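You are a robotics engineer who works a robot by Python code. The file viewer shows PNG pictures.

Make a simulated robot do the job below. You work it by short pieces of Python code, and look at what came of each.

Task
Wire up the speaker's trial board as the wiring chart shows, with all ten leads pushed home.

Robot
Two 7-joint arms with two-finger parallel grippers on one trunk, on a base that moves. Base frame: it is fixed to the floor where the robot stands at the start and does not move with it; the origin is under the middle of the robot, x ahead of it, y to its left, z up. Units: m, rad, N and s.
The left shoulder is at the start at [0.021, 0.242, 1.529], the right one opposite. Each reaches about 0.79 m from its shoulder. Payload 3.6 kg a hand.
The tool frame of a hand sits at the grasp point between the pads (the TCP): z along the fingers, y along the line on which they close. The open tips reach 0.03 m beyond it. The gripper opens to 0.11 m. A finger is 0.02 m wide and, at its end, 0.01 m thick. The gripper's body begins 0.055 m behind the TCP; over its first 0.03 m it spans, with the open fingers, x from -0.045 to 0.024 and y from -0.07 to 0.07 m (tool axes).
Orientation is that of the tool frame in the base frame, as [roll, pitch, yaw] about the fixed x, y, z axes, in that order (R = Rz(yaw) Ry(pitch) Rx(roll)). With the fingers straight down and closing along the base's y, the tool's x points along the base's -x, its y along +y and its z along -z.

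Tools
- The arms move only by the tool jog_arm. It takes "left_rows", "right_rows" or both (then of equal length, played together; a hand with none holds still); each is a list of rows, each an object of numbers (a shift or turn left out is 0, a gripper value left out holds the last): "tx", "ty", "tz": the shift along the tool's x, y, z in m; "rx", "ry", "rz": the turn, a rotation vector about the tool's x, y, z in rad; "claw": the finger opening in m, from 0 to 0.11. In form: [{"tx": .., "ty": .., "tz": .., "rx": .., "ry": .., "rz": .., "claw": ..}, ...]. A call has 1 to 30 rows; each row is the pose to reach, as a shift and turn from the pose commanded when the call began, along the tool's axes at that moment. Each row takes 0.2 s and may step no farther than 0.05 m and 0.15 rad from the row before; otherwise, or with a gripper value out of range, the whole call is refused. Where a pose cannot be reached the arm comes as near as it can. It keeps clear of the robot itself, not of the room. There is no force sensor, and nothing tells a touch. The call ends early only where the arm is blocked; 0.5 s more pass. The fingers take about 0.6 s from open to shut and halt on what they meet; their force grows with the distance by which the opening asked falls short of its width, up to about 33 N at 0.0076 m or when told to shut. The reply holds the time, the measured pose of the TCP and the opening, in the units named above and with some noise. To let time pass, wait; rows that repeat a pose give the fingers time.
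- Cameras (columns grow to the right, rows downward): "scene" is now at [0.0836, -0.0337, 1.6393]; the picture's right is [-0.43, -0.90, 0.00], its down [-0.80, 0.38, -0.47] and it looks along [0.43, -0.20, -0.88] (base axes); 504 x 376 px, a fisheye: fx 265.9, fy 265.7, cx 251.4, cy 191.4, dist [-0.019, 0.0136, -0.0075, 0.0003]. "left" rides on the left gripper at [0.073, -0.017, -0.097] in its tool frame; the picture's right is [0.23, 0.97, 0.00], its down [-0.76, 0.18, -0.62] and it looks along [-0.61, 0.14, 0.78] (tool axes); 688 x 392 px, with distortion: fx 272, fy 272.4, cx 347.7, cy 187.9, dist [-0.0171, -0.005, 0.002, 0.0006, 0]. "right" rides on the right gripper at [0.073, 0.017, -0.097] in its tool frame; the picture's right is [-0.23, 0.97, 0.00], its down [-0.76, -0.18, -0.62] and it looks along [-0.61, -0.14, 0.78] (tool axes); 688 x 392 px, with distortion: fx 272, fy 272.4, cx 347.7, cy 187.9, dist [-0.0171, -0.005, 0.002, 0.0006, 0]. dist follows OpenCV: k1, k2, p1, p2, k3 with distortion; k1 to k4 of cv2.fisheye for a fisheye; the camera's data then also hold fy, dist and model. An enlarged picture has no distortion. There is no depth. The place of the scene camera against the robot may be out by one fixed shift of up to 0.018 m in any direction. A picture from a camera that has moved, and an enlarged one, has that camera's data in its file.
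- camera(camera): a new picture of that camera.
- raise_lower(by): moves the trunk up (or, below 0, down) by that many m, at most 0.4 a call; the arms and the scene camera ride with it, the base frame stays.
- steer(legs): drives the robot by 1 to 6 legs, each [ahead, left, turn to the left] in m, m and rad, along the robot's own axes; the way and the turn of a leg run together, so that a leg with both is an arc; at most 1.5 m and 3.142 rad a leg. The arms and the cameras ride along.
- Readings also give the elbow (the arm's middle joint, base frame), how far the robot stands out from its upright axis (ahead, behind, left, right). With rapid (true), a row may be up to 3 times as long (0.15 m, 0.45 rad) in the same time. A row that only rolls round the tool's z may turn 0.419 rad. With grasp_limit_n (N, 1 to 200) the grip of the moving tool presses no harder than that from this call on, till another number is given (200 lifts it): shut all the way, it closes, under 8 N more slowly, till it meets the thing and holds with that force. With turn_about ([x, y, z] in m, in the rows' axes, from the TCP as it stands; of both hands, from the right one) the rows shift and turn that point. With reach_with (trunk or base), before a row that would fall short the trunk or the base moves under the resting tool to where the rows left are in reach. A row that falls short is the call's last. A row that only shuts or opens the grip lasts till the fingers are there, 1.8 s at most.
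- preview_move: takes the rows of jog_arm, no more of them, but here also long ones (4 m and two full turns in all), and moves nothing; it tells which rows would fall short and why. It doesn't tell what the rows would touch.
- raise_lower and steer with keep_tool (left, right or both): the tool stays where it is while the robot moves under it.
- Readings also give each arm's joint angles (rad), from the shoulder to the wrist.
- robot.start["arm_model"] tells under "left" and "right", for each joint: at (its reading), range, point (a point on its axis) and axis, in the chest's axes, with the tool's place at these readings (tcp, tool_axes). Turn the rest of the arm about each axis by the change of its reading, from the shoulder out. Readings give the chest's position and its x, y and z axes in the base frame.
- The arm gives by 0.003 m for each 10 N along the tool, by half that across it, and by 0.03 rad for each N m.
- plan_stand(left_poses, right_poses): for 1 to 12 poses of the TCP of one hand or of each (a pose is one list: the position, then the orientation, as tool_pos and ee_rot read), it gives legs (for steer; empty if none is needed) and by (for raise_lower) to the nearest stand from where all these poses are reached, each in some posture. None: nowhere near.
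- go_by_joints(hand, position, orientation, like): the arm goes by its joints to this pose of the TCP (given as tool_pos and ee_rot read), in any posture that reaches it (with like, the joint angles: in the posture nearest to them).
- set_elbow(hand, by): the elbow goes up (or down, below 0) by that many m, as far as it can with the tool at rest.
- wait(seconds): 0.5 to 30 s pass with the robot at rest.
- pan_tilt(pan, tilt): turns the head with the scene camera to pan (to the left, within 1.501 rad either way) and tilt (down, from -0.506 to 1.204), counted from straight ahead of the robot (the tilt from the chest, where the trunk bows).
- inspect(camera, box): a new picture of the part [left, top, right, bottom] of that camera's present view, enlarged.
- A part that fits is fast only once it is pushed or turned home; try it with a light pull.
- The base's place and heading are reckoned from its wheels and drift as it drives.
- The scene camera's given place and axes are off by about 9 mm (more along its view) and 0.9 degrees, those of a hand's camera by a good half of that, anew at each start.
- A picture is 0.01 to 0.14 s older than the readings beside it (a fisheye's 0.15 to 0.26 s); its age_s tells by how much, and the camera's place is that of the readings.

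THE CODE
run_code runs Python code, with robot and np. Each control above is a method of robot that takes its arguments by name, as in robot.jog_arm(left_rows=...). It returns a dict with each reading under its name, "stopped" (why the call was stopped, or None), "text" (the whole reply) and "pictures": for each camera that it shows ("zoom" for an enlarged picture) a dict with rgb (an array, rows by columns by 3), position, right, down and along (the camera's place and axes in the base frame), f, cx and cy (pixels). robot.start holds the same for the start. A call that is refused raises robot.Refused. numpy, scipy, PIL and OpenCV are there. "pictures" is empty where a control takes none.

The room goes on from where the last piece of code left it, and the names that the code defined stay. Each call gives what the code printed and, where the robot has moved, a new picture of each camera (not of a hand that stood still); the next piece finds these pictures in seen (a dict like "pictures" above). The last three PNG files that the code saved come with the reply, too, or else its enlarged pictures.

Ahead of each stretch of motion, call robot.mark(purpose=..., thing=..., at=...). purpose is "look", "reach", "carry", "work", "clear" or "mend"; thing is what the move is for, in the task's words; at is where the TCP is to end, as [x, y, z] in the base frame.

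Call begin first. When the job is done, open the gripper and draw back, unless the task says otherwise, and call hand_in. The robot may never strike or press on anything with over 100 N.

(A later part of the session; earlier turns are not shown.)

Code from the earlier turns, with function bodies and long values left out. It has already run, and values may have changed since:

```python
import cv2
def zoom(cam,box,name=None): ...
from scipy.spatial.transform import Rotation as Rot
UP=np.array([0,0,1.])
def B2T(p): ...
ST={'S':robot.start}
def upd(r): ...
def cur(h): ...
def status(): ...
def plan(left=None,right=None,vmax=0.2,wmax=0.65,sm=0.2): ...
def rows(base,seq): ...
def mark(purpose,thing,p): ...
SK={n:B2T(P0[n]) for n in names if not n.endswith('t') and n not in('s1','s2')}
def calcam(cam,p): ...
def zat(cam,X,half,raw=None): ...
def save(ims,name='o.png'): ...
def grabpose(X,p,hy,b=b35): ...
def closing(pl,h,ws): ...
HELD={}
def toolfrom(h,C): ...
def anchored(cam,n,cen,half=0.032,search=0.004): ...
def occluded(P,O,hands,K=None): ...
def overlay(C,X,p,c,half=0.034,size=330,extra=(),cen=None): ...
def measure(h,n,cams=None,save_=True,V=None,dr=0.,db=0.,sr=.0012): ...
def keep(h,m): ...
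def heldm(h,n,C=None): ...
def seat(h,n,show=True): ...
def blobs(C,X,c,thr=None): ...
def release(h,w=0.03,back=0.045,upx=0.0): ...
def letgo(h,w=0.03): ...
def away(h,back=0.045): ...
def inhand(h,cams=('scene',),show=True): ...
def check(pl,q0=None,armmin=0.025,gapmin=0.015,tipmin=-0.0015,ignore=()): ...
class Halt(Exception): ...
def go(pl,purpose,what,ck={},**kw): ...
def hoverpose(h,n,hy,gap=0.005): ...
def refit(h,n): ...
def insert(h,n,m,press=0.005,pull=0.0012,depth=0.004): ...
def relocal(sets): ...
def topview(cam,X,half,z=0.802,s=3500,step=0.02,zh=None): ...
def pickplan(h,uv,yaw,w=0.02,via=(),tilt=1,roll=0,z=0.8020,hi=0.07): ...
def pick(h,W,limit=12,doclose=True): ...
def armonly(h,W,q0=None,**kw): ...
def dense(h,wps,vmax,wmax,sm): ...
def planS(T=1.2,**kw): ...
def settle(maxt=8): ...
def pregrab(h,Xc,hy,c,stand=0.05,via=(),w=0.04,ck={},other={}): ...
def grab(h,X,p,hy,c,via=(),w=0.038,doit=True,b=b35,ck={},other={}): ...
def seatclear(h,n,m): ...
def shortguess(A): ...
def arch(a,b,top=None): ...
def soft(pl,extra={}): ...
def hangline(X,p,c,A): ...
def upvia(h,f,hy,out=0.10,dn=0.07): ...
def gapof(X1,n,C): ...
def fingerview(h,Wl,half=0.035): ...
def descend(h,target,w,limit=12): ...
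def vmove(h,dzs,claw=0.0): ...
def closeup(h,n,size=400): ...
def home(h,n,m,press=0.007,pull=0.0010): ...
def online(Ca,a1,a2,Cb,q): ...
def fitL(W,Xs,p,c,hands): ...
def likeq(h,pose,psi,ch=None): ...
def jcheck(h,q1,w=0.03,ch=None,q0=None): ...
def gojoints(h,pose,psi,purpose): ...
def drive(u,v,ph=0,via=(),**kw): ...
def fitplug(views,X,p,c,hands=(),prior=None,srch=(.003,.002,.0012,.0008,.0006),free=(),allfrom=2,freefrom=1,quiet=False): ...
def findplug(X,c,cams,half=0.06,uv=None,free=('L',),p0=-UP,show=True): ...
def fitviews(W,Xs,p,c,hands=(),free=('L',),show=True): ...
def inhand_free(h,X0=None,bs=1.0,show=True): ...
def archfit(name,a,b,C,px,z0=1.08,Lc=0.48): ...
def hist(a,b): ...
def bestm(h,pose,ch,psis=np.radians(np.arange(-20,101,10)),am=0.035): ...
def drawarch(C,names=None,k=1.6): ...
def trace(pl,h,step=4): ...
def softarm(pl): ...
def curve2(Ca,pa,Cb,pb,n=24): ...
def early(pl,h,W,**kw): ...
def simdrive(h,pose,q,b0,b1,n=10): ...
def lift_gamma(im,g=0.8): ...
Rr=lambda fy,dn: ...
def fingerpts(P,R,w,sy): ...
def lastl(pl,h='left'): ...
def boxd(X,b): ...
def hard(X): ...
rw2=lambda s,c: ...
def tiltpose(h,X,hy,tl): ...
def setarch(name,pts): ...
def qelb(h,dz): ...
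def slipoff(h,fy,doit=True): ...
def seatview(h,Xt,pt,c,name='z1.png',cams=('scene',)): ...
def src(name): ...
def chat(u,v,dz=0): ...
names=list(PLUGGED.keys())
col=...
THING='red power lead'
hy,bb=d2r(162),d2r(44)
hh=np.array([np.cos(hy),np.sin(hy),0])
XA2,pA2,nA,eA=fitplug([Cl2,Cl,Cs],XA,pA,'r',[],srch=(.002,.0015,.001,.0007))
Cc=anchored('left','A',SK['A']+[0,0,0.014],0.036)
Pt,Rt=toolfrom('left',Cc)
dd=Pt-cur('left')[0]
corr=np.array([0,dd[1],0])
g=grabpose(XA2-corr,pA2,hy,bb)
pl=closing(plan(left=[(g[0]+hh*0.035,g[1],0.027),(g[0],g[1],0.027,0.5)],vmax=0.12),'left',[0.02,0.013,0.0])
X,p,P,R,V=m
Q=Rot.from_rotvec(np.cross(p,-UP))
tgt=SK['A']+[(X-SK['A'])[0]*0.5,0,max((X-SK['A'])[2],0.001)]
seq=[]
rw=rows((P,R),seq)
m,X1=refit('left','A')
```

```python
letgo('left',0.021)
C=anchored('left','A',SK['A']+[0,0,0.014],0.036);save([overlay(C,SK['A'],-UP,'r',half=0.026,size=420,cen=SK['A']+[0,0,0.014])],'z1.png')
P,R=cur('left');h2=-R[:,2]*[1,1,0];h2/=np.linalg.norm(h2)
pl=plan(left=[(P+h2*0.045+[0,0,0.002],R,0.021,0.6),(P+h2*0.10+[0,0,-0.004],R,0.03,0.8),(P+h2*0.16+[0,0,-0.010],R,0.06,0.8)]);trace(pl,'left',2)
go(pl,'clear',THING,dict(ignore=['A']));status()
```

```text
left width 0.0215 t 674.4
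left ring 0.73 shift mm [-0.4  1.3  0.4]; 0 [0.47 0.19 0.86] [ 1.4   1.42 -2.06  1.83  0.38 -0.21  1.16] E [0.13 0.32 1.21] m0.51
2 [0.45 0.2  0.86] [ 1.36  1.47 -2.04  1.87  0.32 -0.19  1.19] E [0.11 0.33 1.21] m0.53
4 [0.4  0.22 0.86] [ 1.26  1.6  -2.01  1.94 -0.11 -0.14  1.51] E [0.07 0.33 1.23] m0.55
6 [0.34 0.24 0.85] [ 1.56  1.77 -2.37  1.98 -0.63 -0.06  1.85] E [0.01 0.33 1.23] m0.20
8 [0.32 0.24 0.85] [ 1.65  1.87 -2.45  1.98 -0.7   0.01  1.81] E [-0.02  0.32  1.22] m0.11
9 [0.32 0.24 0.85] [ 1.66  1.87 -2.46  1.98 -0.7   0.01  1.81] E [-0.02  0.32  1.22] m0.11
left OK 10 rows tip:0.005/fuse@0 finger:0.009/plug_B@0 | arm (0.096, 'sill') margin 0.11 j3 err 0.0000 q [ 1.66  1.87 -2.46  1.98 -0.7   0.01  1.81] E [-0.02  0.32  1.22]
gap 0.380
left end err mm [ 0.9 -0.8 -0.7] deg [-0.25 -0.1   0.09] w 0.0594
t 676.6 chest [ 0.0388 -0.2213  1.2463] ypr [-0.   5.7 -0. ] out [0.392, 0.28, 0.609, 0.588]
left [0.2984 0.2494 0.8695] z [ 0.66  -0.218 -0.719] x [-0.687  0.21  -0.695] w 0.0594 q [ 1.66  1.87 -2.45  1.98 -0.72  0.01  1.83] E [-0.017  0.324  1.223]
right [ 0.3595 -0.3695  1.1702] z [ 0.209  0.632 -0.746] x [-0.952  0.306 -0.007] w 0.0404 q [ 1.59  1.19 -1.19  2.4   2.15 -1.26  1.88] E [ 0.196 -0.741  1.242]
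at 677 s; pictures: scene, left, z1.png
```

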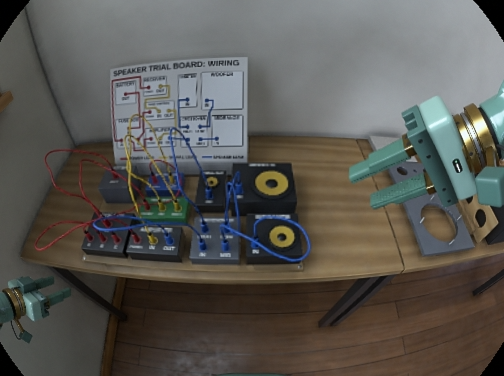

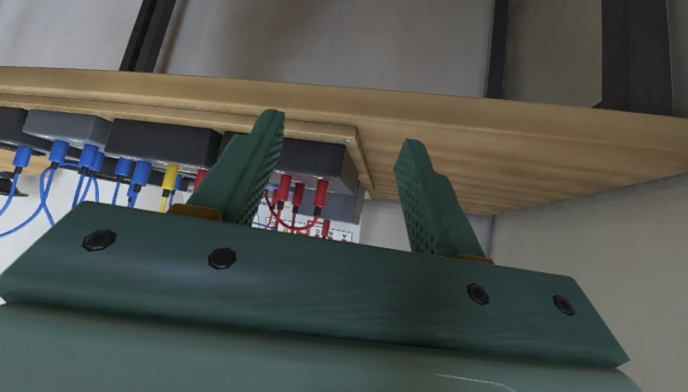

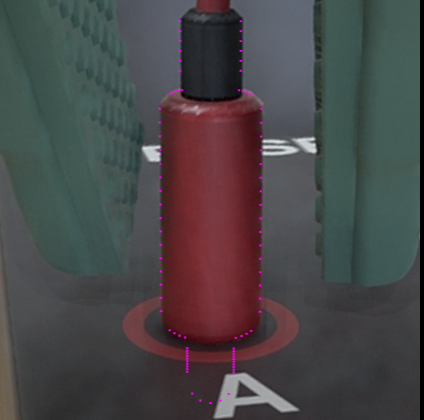

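```python
import io,contextlib
res={};T={'scene':[],'right':[],'left':[]}
for n in names:
    c=col.get(n,'r');out=[]
    for cam in('scene','right','left'):
        try:
            with contextlib.redirect_stdout(io.StringIO()):
                C=anchored(cam,n,SK[n]+[0,0,0.014],0.034,search=0.003)
                if C is None: continue
                O=B2T(C['position']);v=(SK[n]-O)*[1,1,0];v/=np.linalg.norm(v)
                X,p,nn,e=fitplug([C],SK[n].copy(),-UP,c,[],lambda X,p:np.array([(X-SK[n])@v/0.00005,p@v/0.002]),(.002,.0012,.0008,.0006))
            s=np.cross(v,UP);out.append('%s dz %+.2f side %+.2f lean %+.1f (%d)'%(cam[0],(X-SK[n])[2]*1000,(X-SK[n])@s*1000,np.degrees(-p@s),nn[0]))
            t=np.array(overlay(C,SK[n],-UP,c,half=0.024,size=320,cen=SK[n]+[0,0,0.014])).copy();t=np.clip(255*(t/255.)**0.7,0,255).astype(np.uint8)
            cv2.putText(t,n,(5,20),cv2.FONT_HERSHEY_SIMPLEX,0.7,(255,255,255),2);T[cam].append(t)
        except Exception as ex: out.append(cam[0]+' err')
    print('%-6s'%n,c,' | '.join(out))
for i,(cam,L) in enumerate(T.items()):
    if not L: continue
    L=L+[np.zeros_like(L[0])]*((-len(L))%5);save([np.vstack([np.hstack(L[j:j+5]) for j in range(0,len(L),5)])],'z%d.png'%(i+1))
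```

```text
recO   y s dz -0.38 side +0.06 lean -0.1 (81) | r dz -0.39 side -0.06 lean +0.1 (84)
toneI  y s dz -0.14 side -0.05 lean +0.0 (80) | r dz -0.33 side -0.06 lean -0.0 (56)
tw     b s dz -0.00 side -0.10 lean +0.1 (75) | r dz -0.83 side -0.24 lean +0.4 (71)
xH     b s dz -0.22 side +0.05 lean +0.4 (75) | r dz -0.19 side +0.07 lean +0.4 (66)
woo    b s dz -1.45 side -0.31 lean +0.1 (76) | r dz -1.01 side -0.11 lean -0.2 (65)
xL     b s dz +0.56 side -0.05 lean +1.4 (73) | r dz -0.20 side -0.08 lean -0.1 (60)
bat    r s dz -0.04 side +0.09 lean -0.3 (80) | r dz -0.41 side -0.02 lean +0.0 (80)
fI     r s dz -0.39 side -0.73 lean +0.9 (66)
xM     b s dz -0.25 side +0.03 lean -0.2 (75) | r dz -0.33 side +0.21 lean -0.3 (66)
mid    b s dz -0.41 side +0.63 lean -1.3 (76) | r dz -0.40 side -0.08 lean -0.1 (64)
recP   r s dz -0.04 side +0.33 lean -0.6 (85) | r dz +0.02 side +0.17 lean -0.1 (77)
A      r s dz -0.37 side -0.18 lean -0.5 (77) | l dz -0.28 side +0.02 lean +0.3 (67)
toneP  r s dz +0.04 side +0.31 lean +0.2 (85) | r dz +0.14 side +0.26 lean +0.6 (85)
C      r s dz +0.38 side +0.02 lean +0.2 (85)
toneO  y s dz -0.08 side +0.07 lean +0.1 (80) | r dz -0.23 side +0.11 lean +0.5 (76)
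ampI   y s dz -0.40 side -0.07 lean -0.5 (84) | r dz -0.37 side -0.17 lean -0.4 (71)
ampP   r s dz -0.20 side -0.20 lean +0.0 (83)
B      r s dz -0.21 side -0.01 lean -0.3 (85) | l dz -0.29 side +0.05 lean -0.0 (64)
xI     b s dz -0.66 side +0.33 lean -0.5 (69) | r dz -0.29 side +0.13 lean +0.1 (62)
ampO   b s dz -0.59 side -0.28 lean +0.1 (75) | r dz -0.33 side +0.01 lean -0.3 (70)
at 677 s; pictures: z1.png, z2.png, z3.png
```

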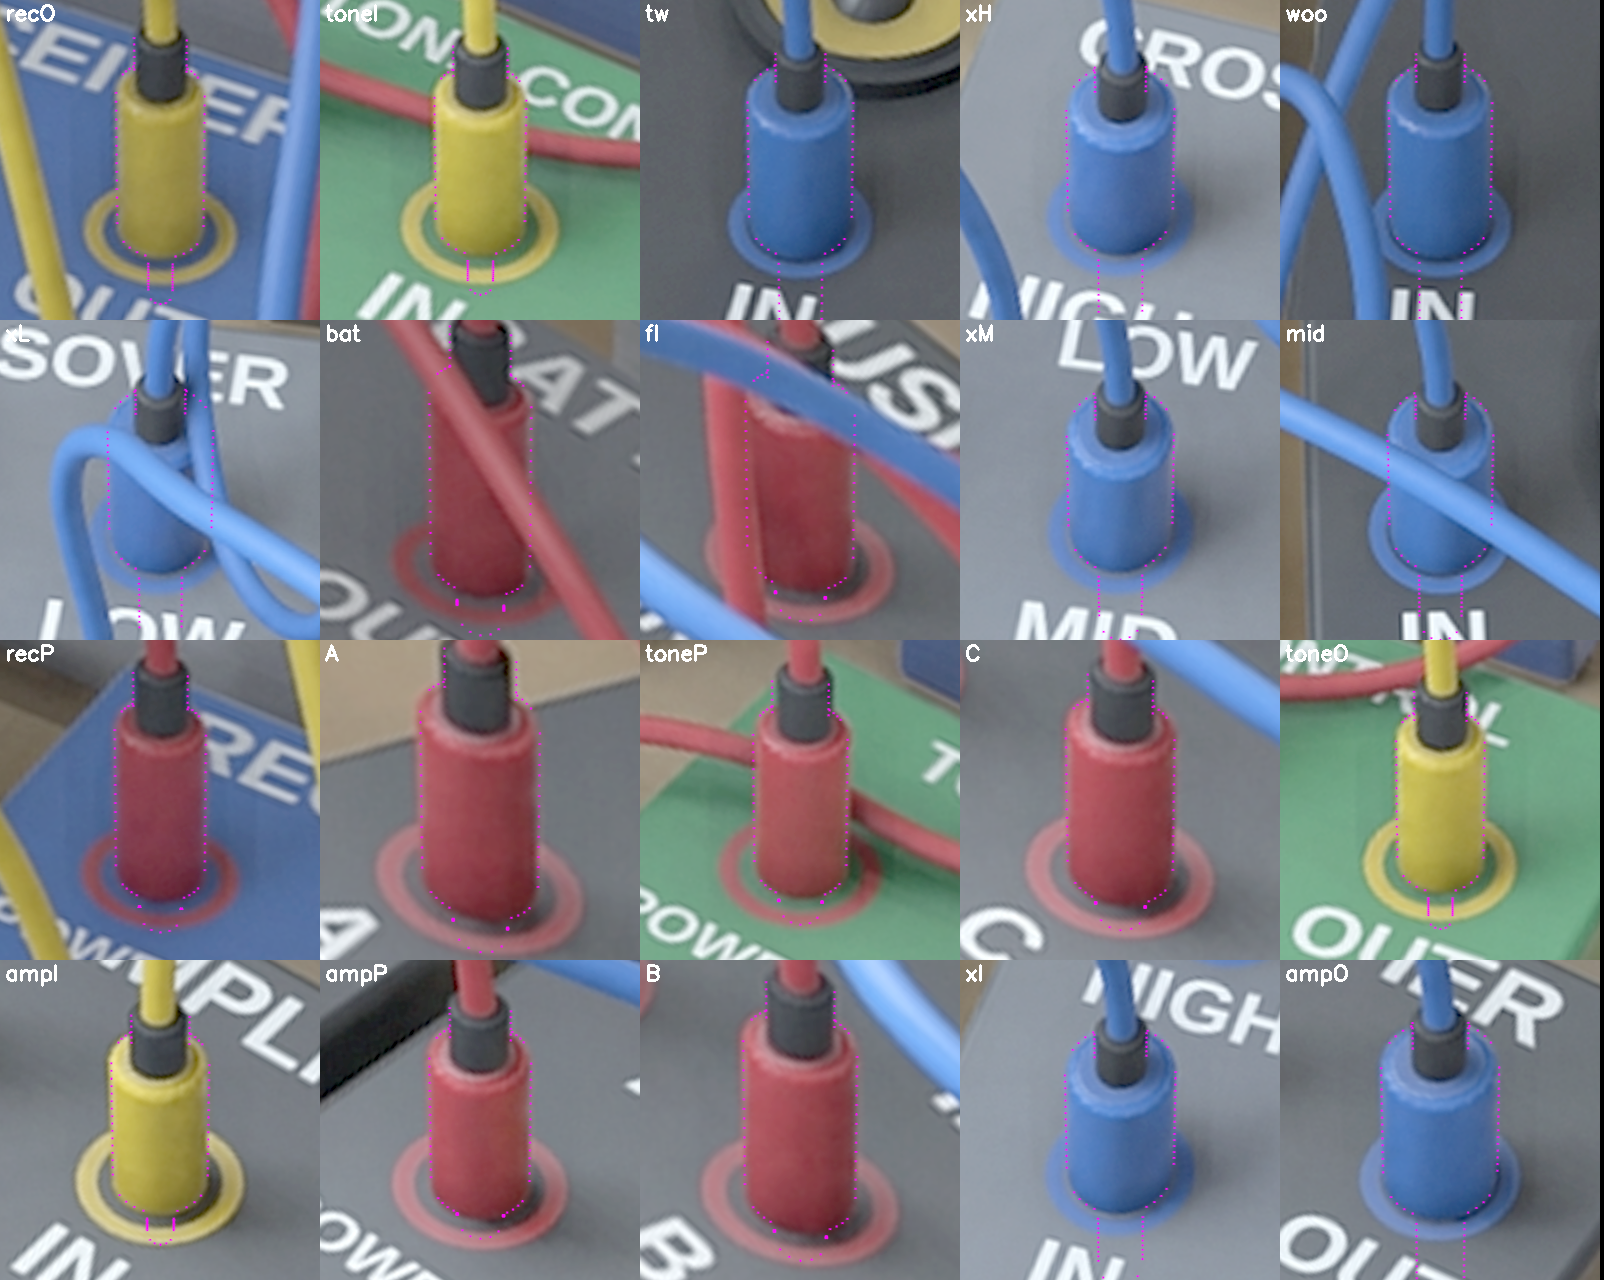

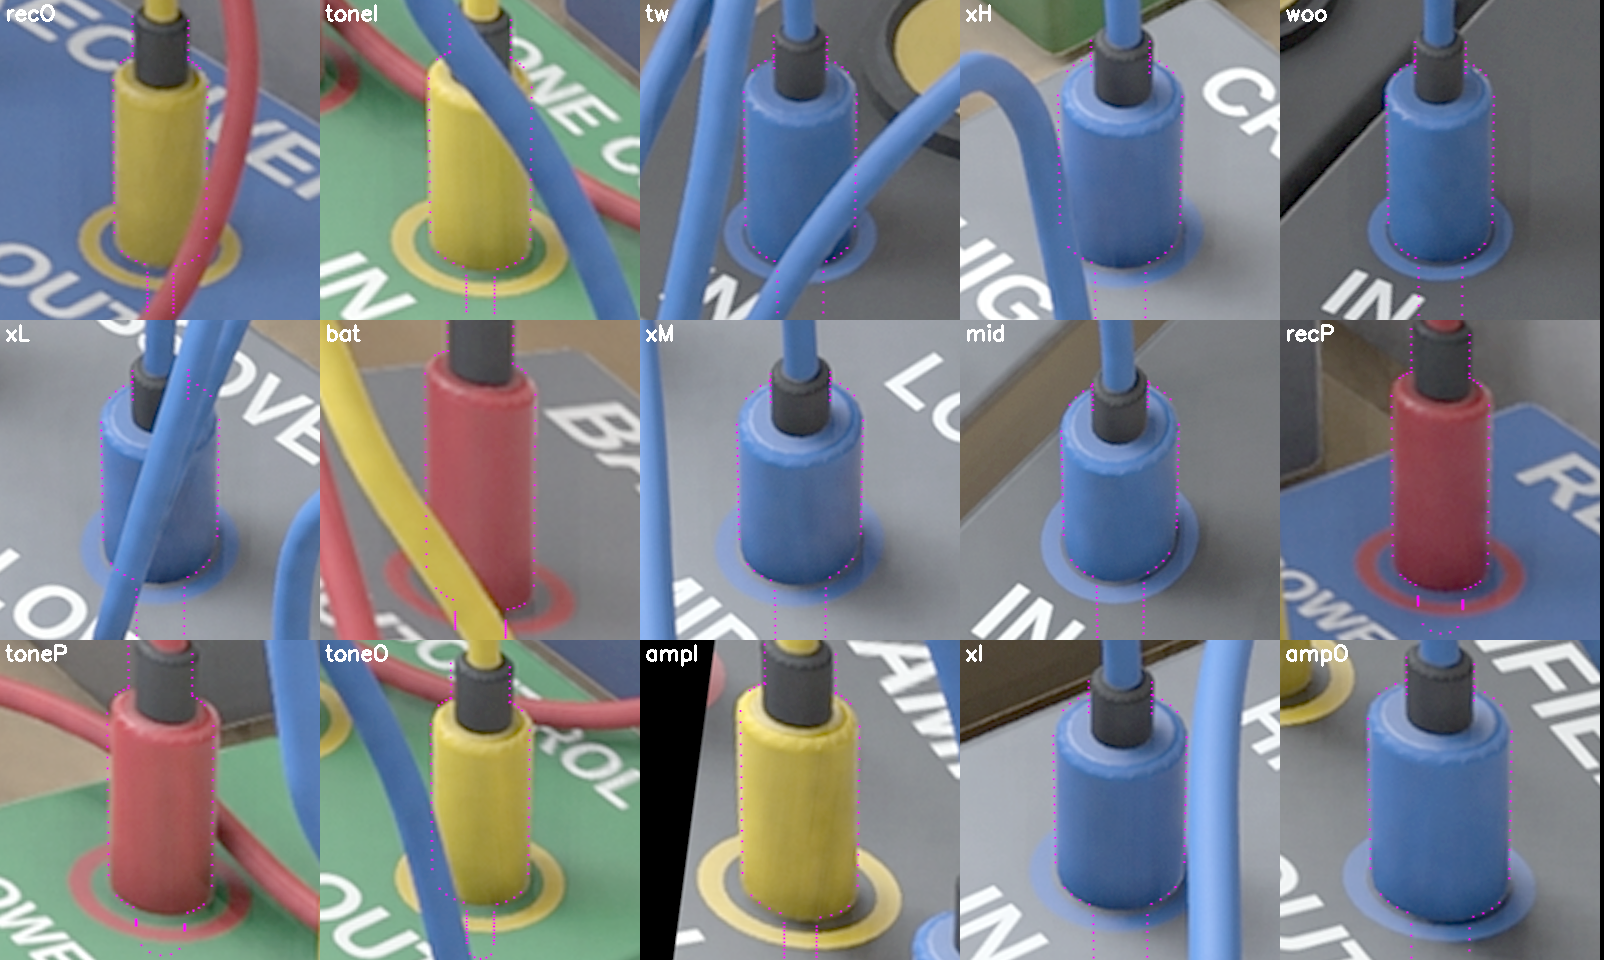

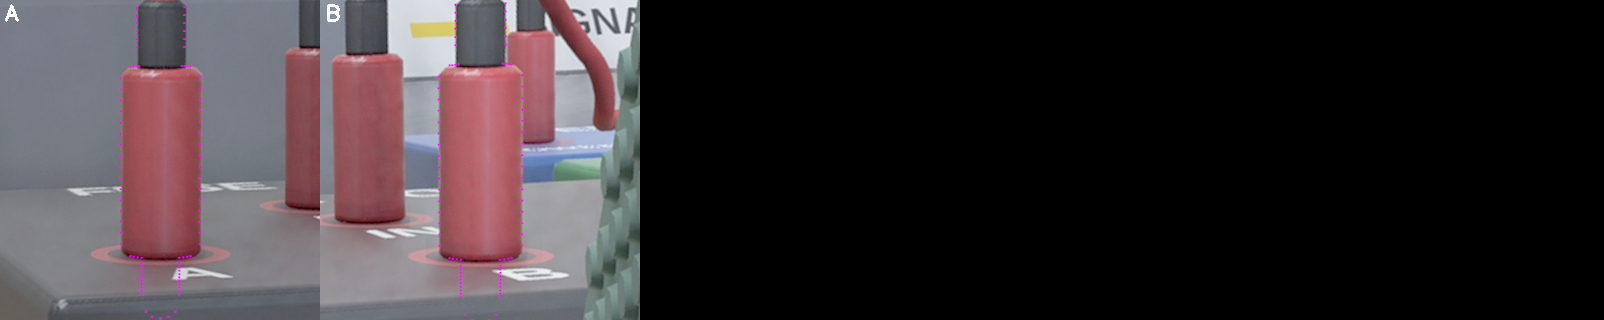

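```python
upd(robot.wait(seconds=4.0))
ims=[]
for n in['A','B','fI']:
    C=calcam('left',zat('left',SK[n]+[0,0,0.014],0.03))
    ims.append(np.array(overlay(C,SK[n],-UP,'r',half=0.028,size=420,cen=SK[n]+[0,0,0.014])))
save(ims,'z1.png');save([zoom('scene',[20,45,330,300])['rgb']],'z2.png');status()
```

```text
t 680.6 chest [ 0.039  -0.2213  1.2463] ypr [-0.   5.8 -0. ] out [0.392, 0.28, 0.609, 0.588]
left [0.2982 0.2499 0.8697] z [ 0.661 -0.218 -0.719] x [-0.687  0.21  -0.695] w 0.0594 q [ 1.65  1.87 -2.45  1.98 -0.72  0.01  1.83] E [-0.018  0.326  1.222]
right [ 0.3596 -0.3694  1.1701] z [ 0.209  0.632 -0.746] x [-0.952  0.306 -0.007] w 0.0404 q [ 1.59  1.19 -1.19  2.4   2.15 -1.26  1.88] E [ 0.196 -0.741  1.242]
at 681 s; pictures: scene, z1.png, z2.png
```

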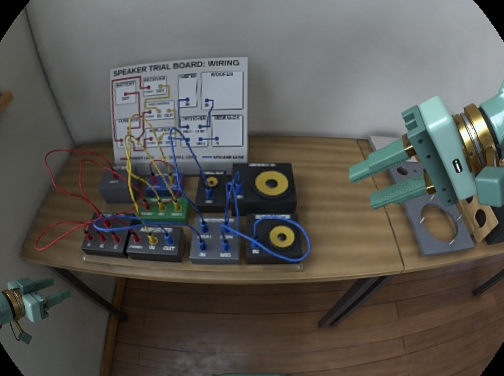

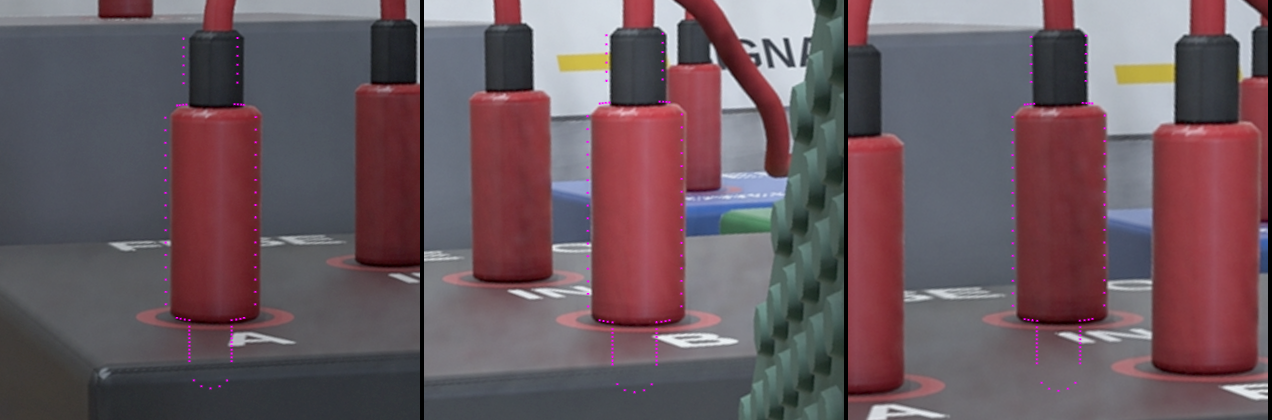

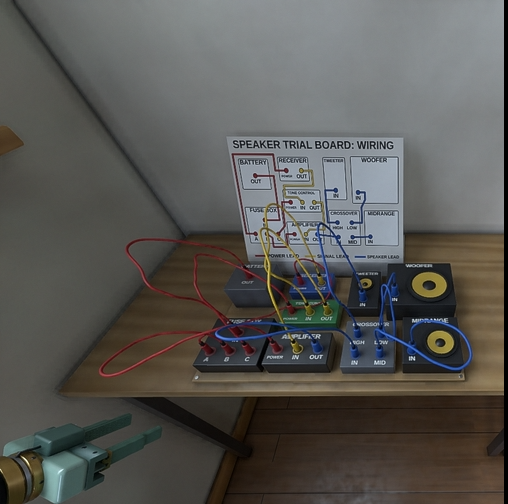

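Request:
hand_in()

```text
Handed in.
```

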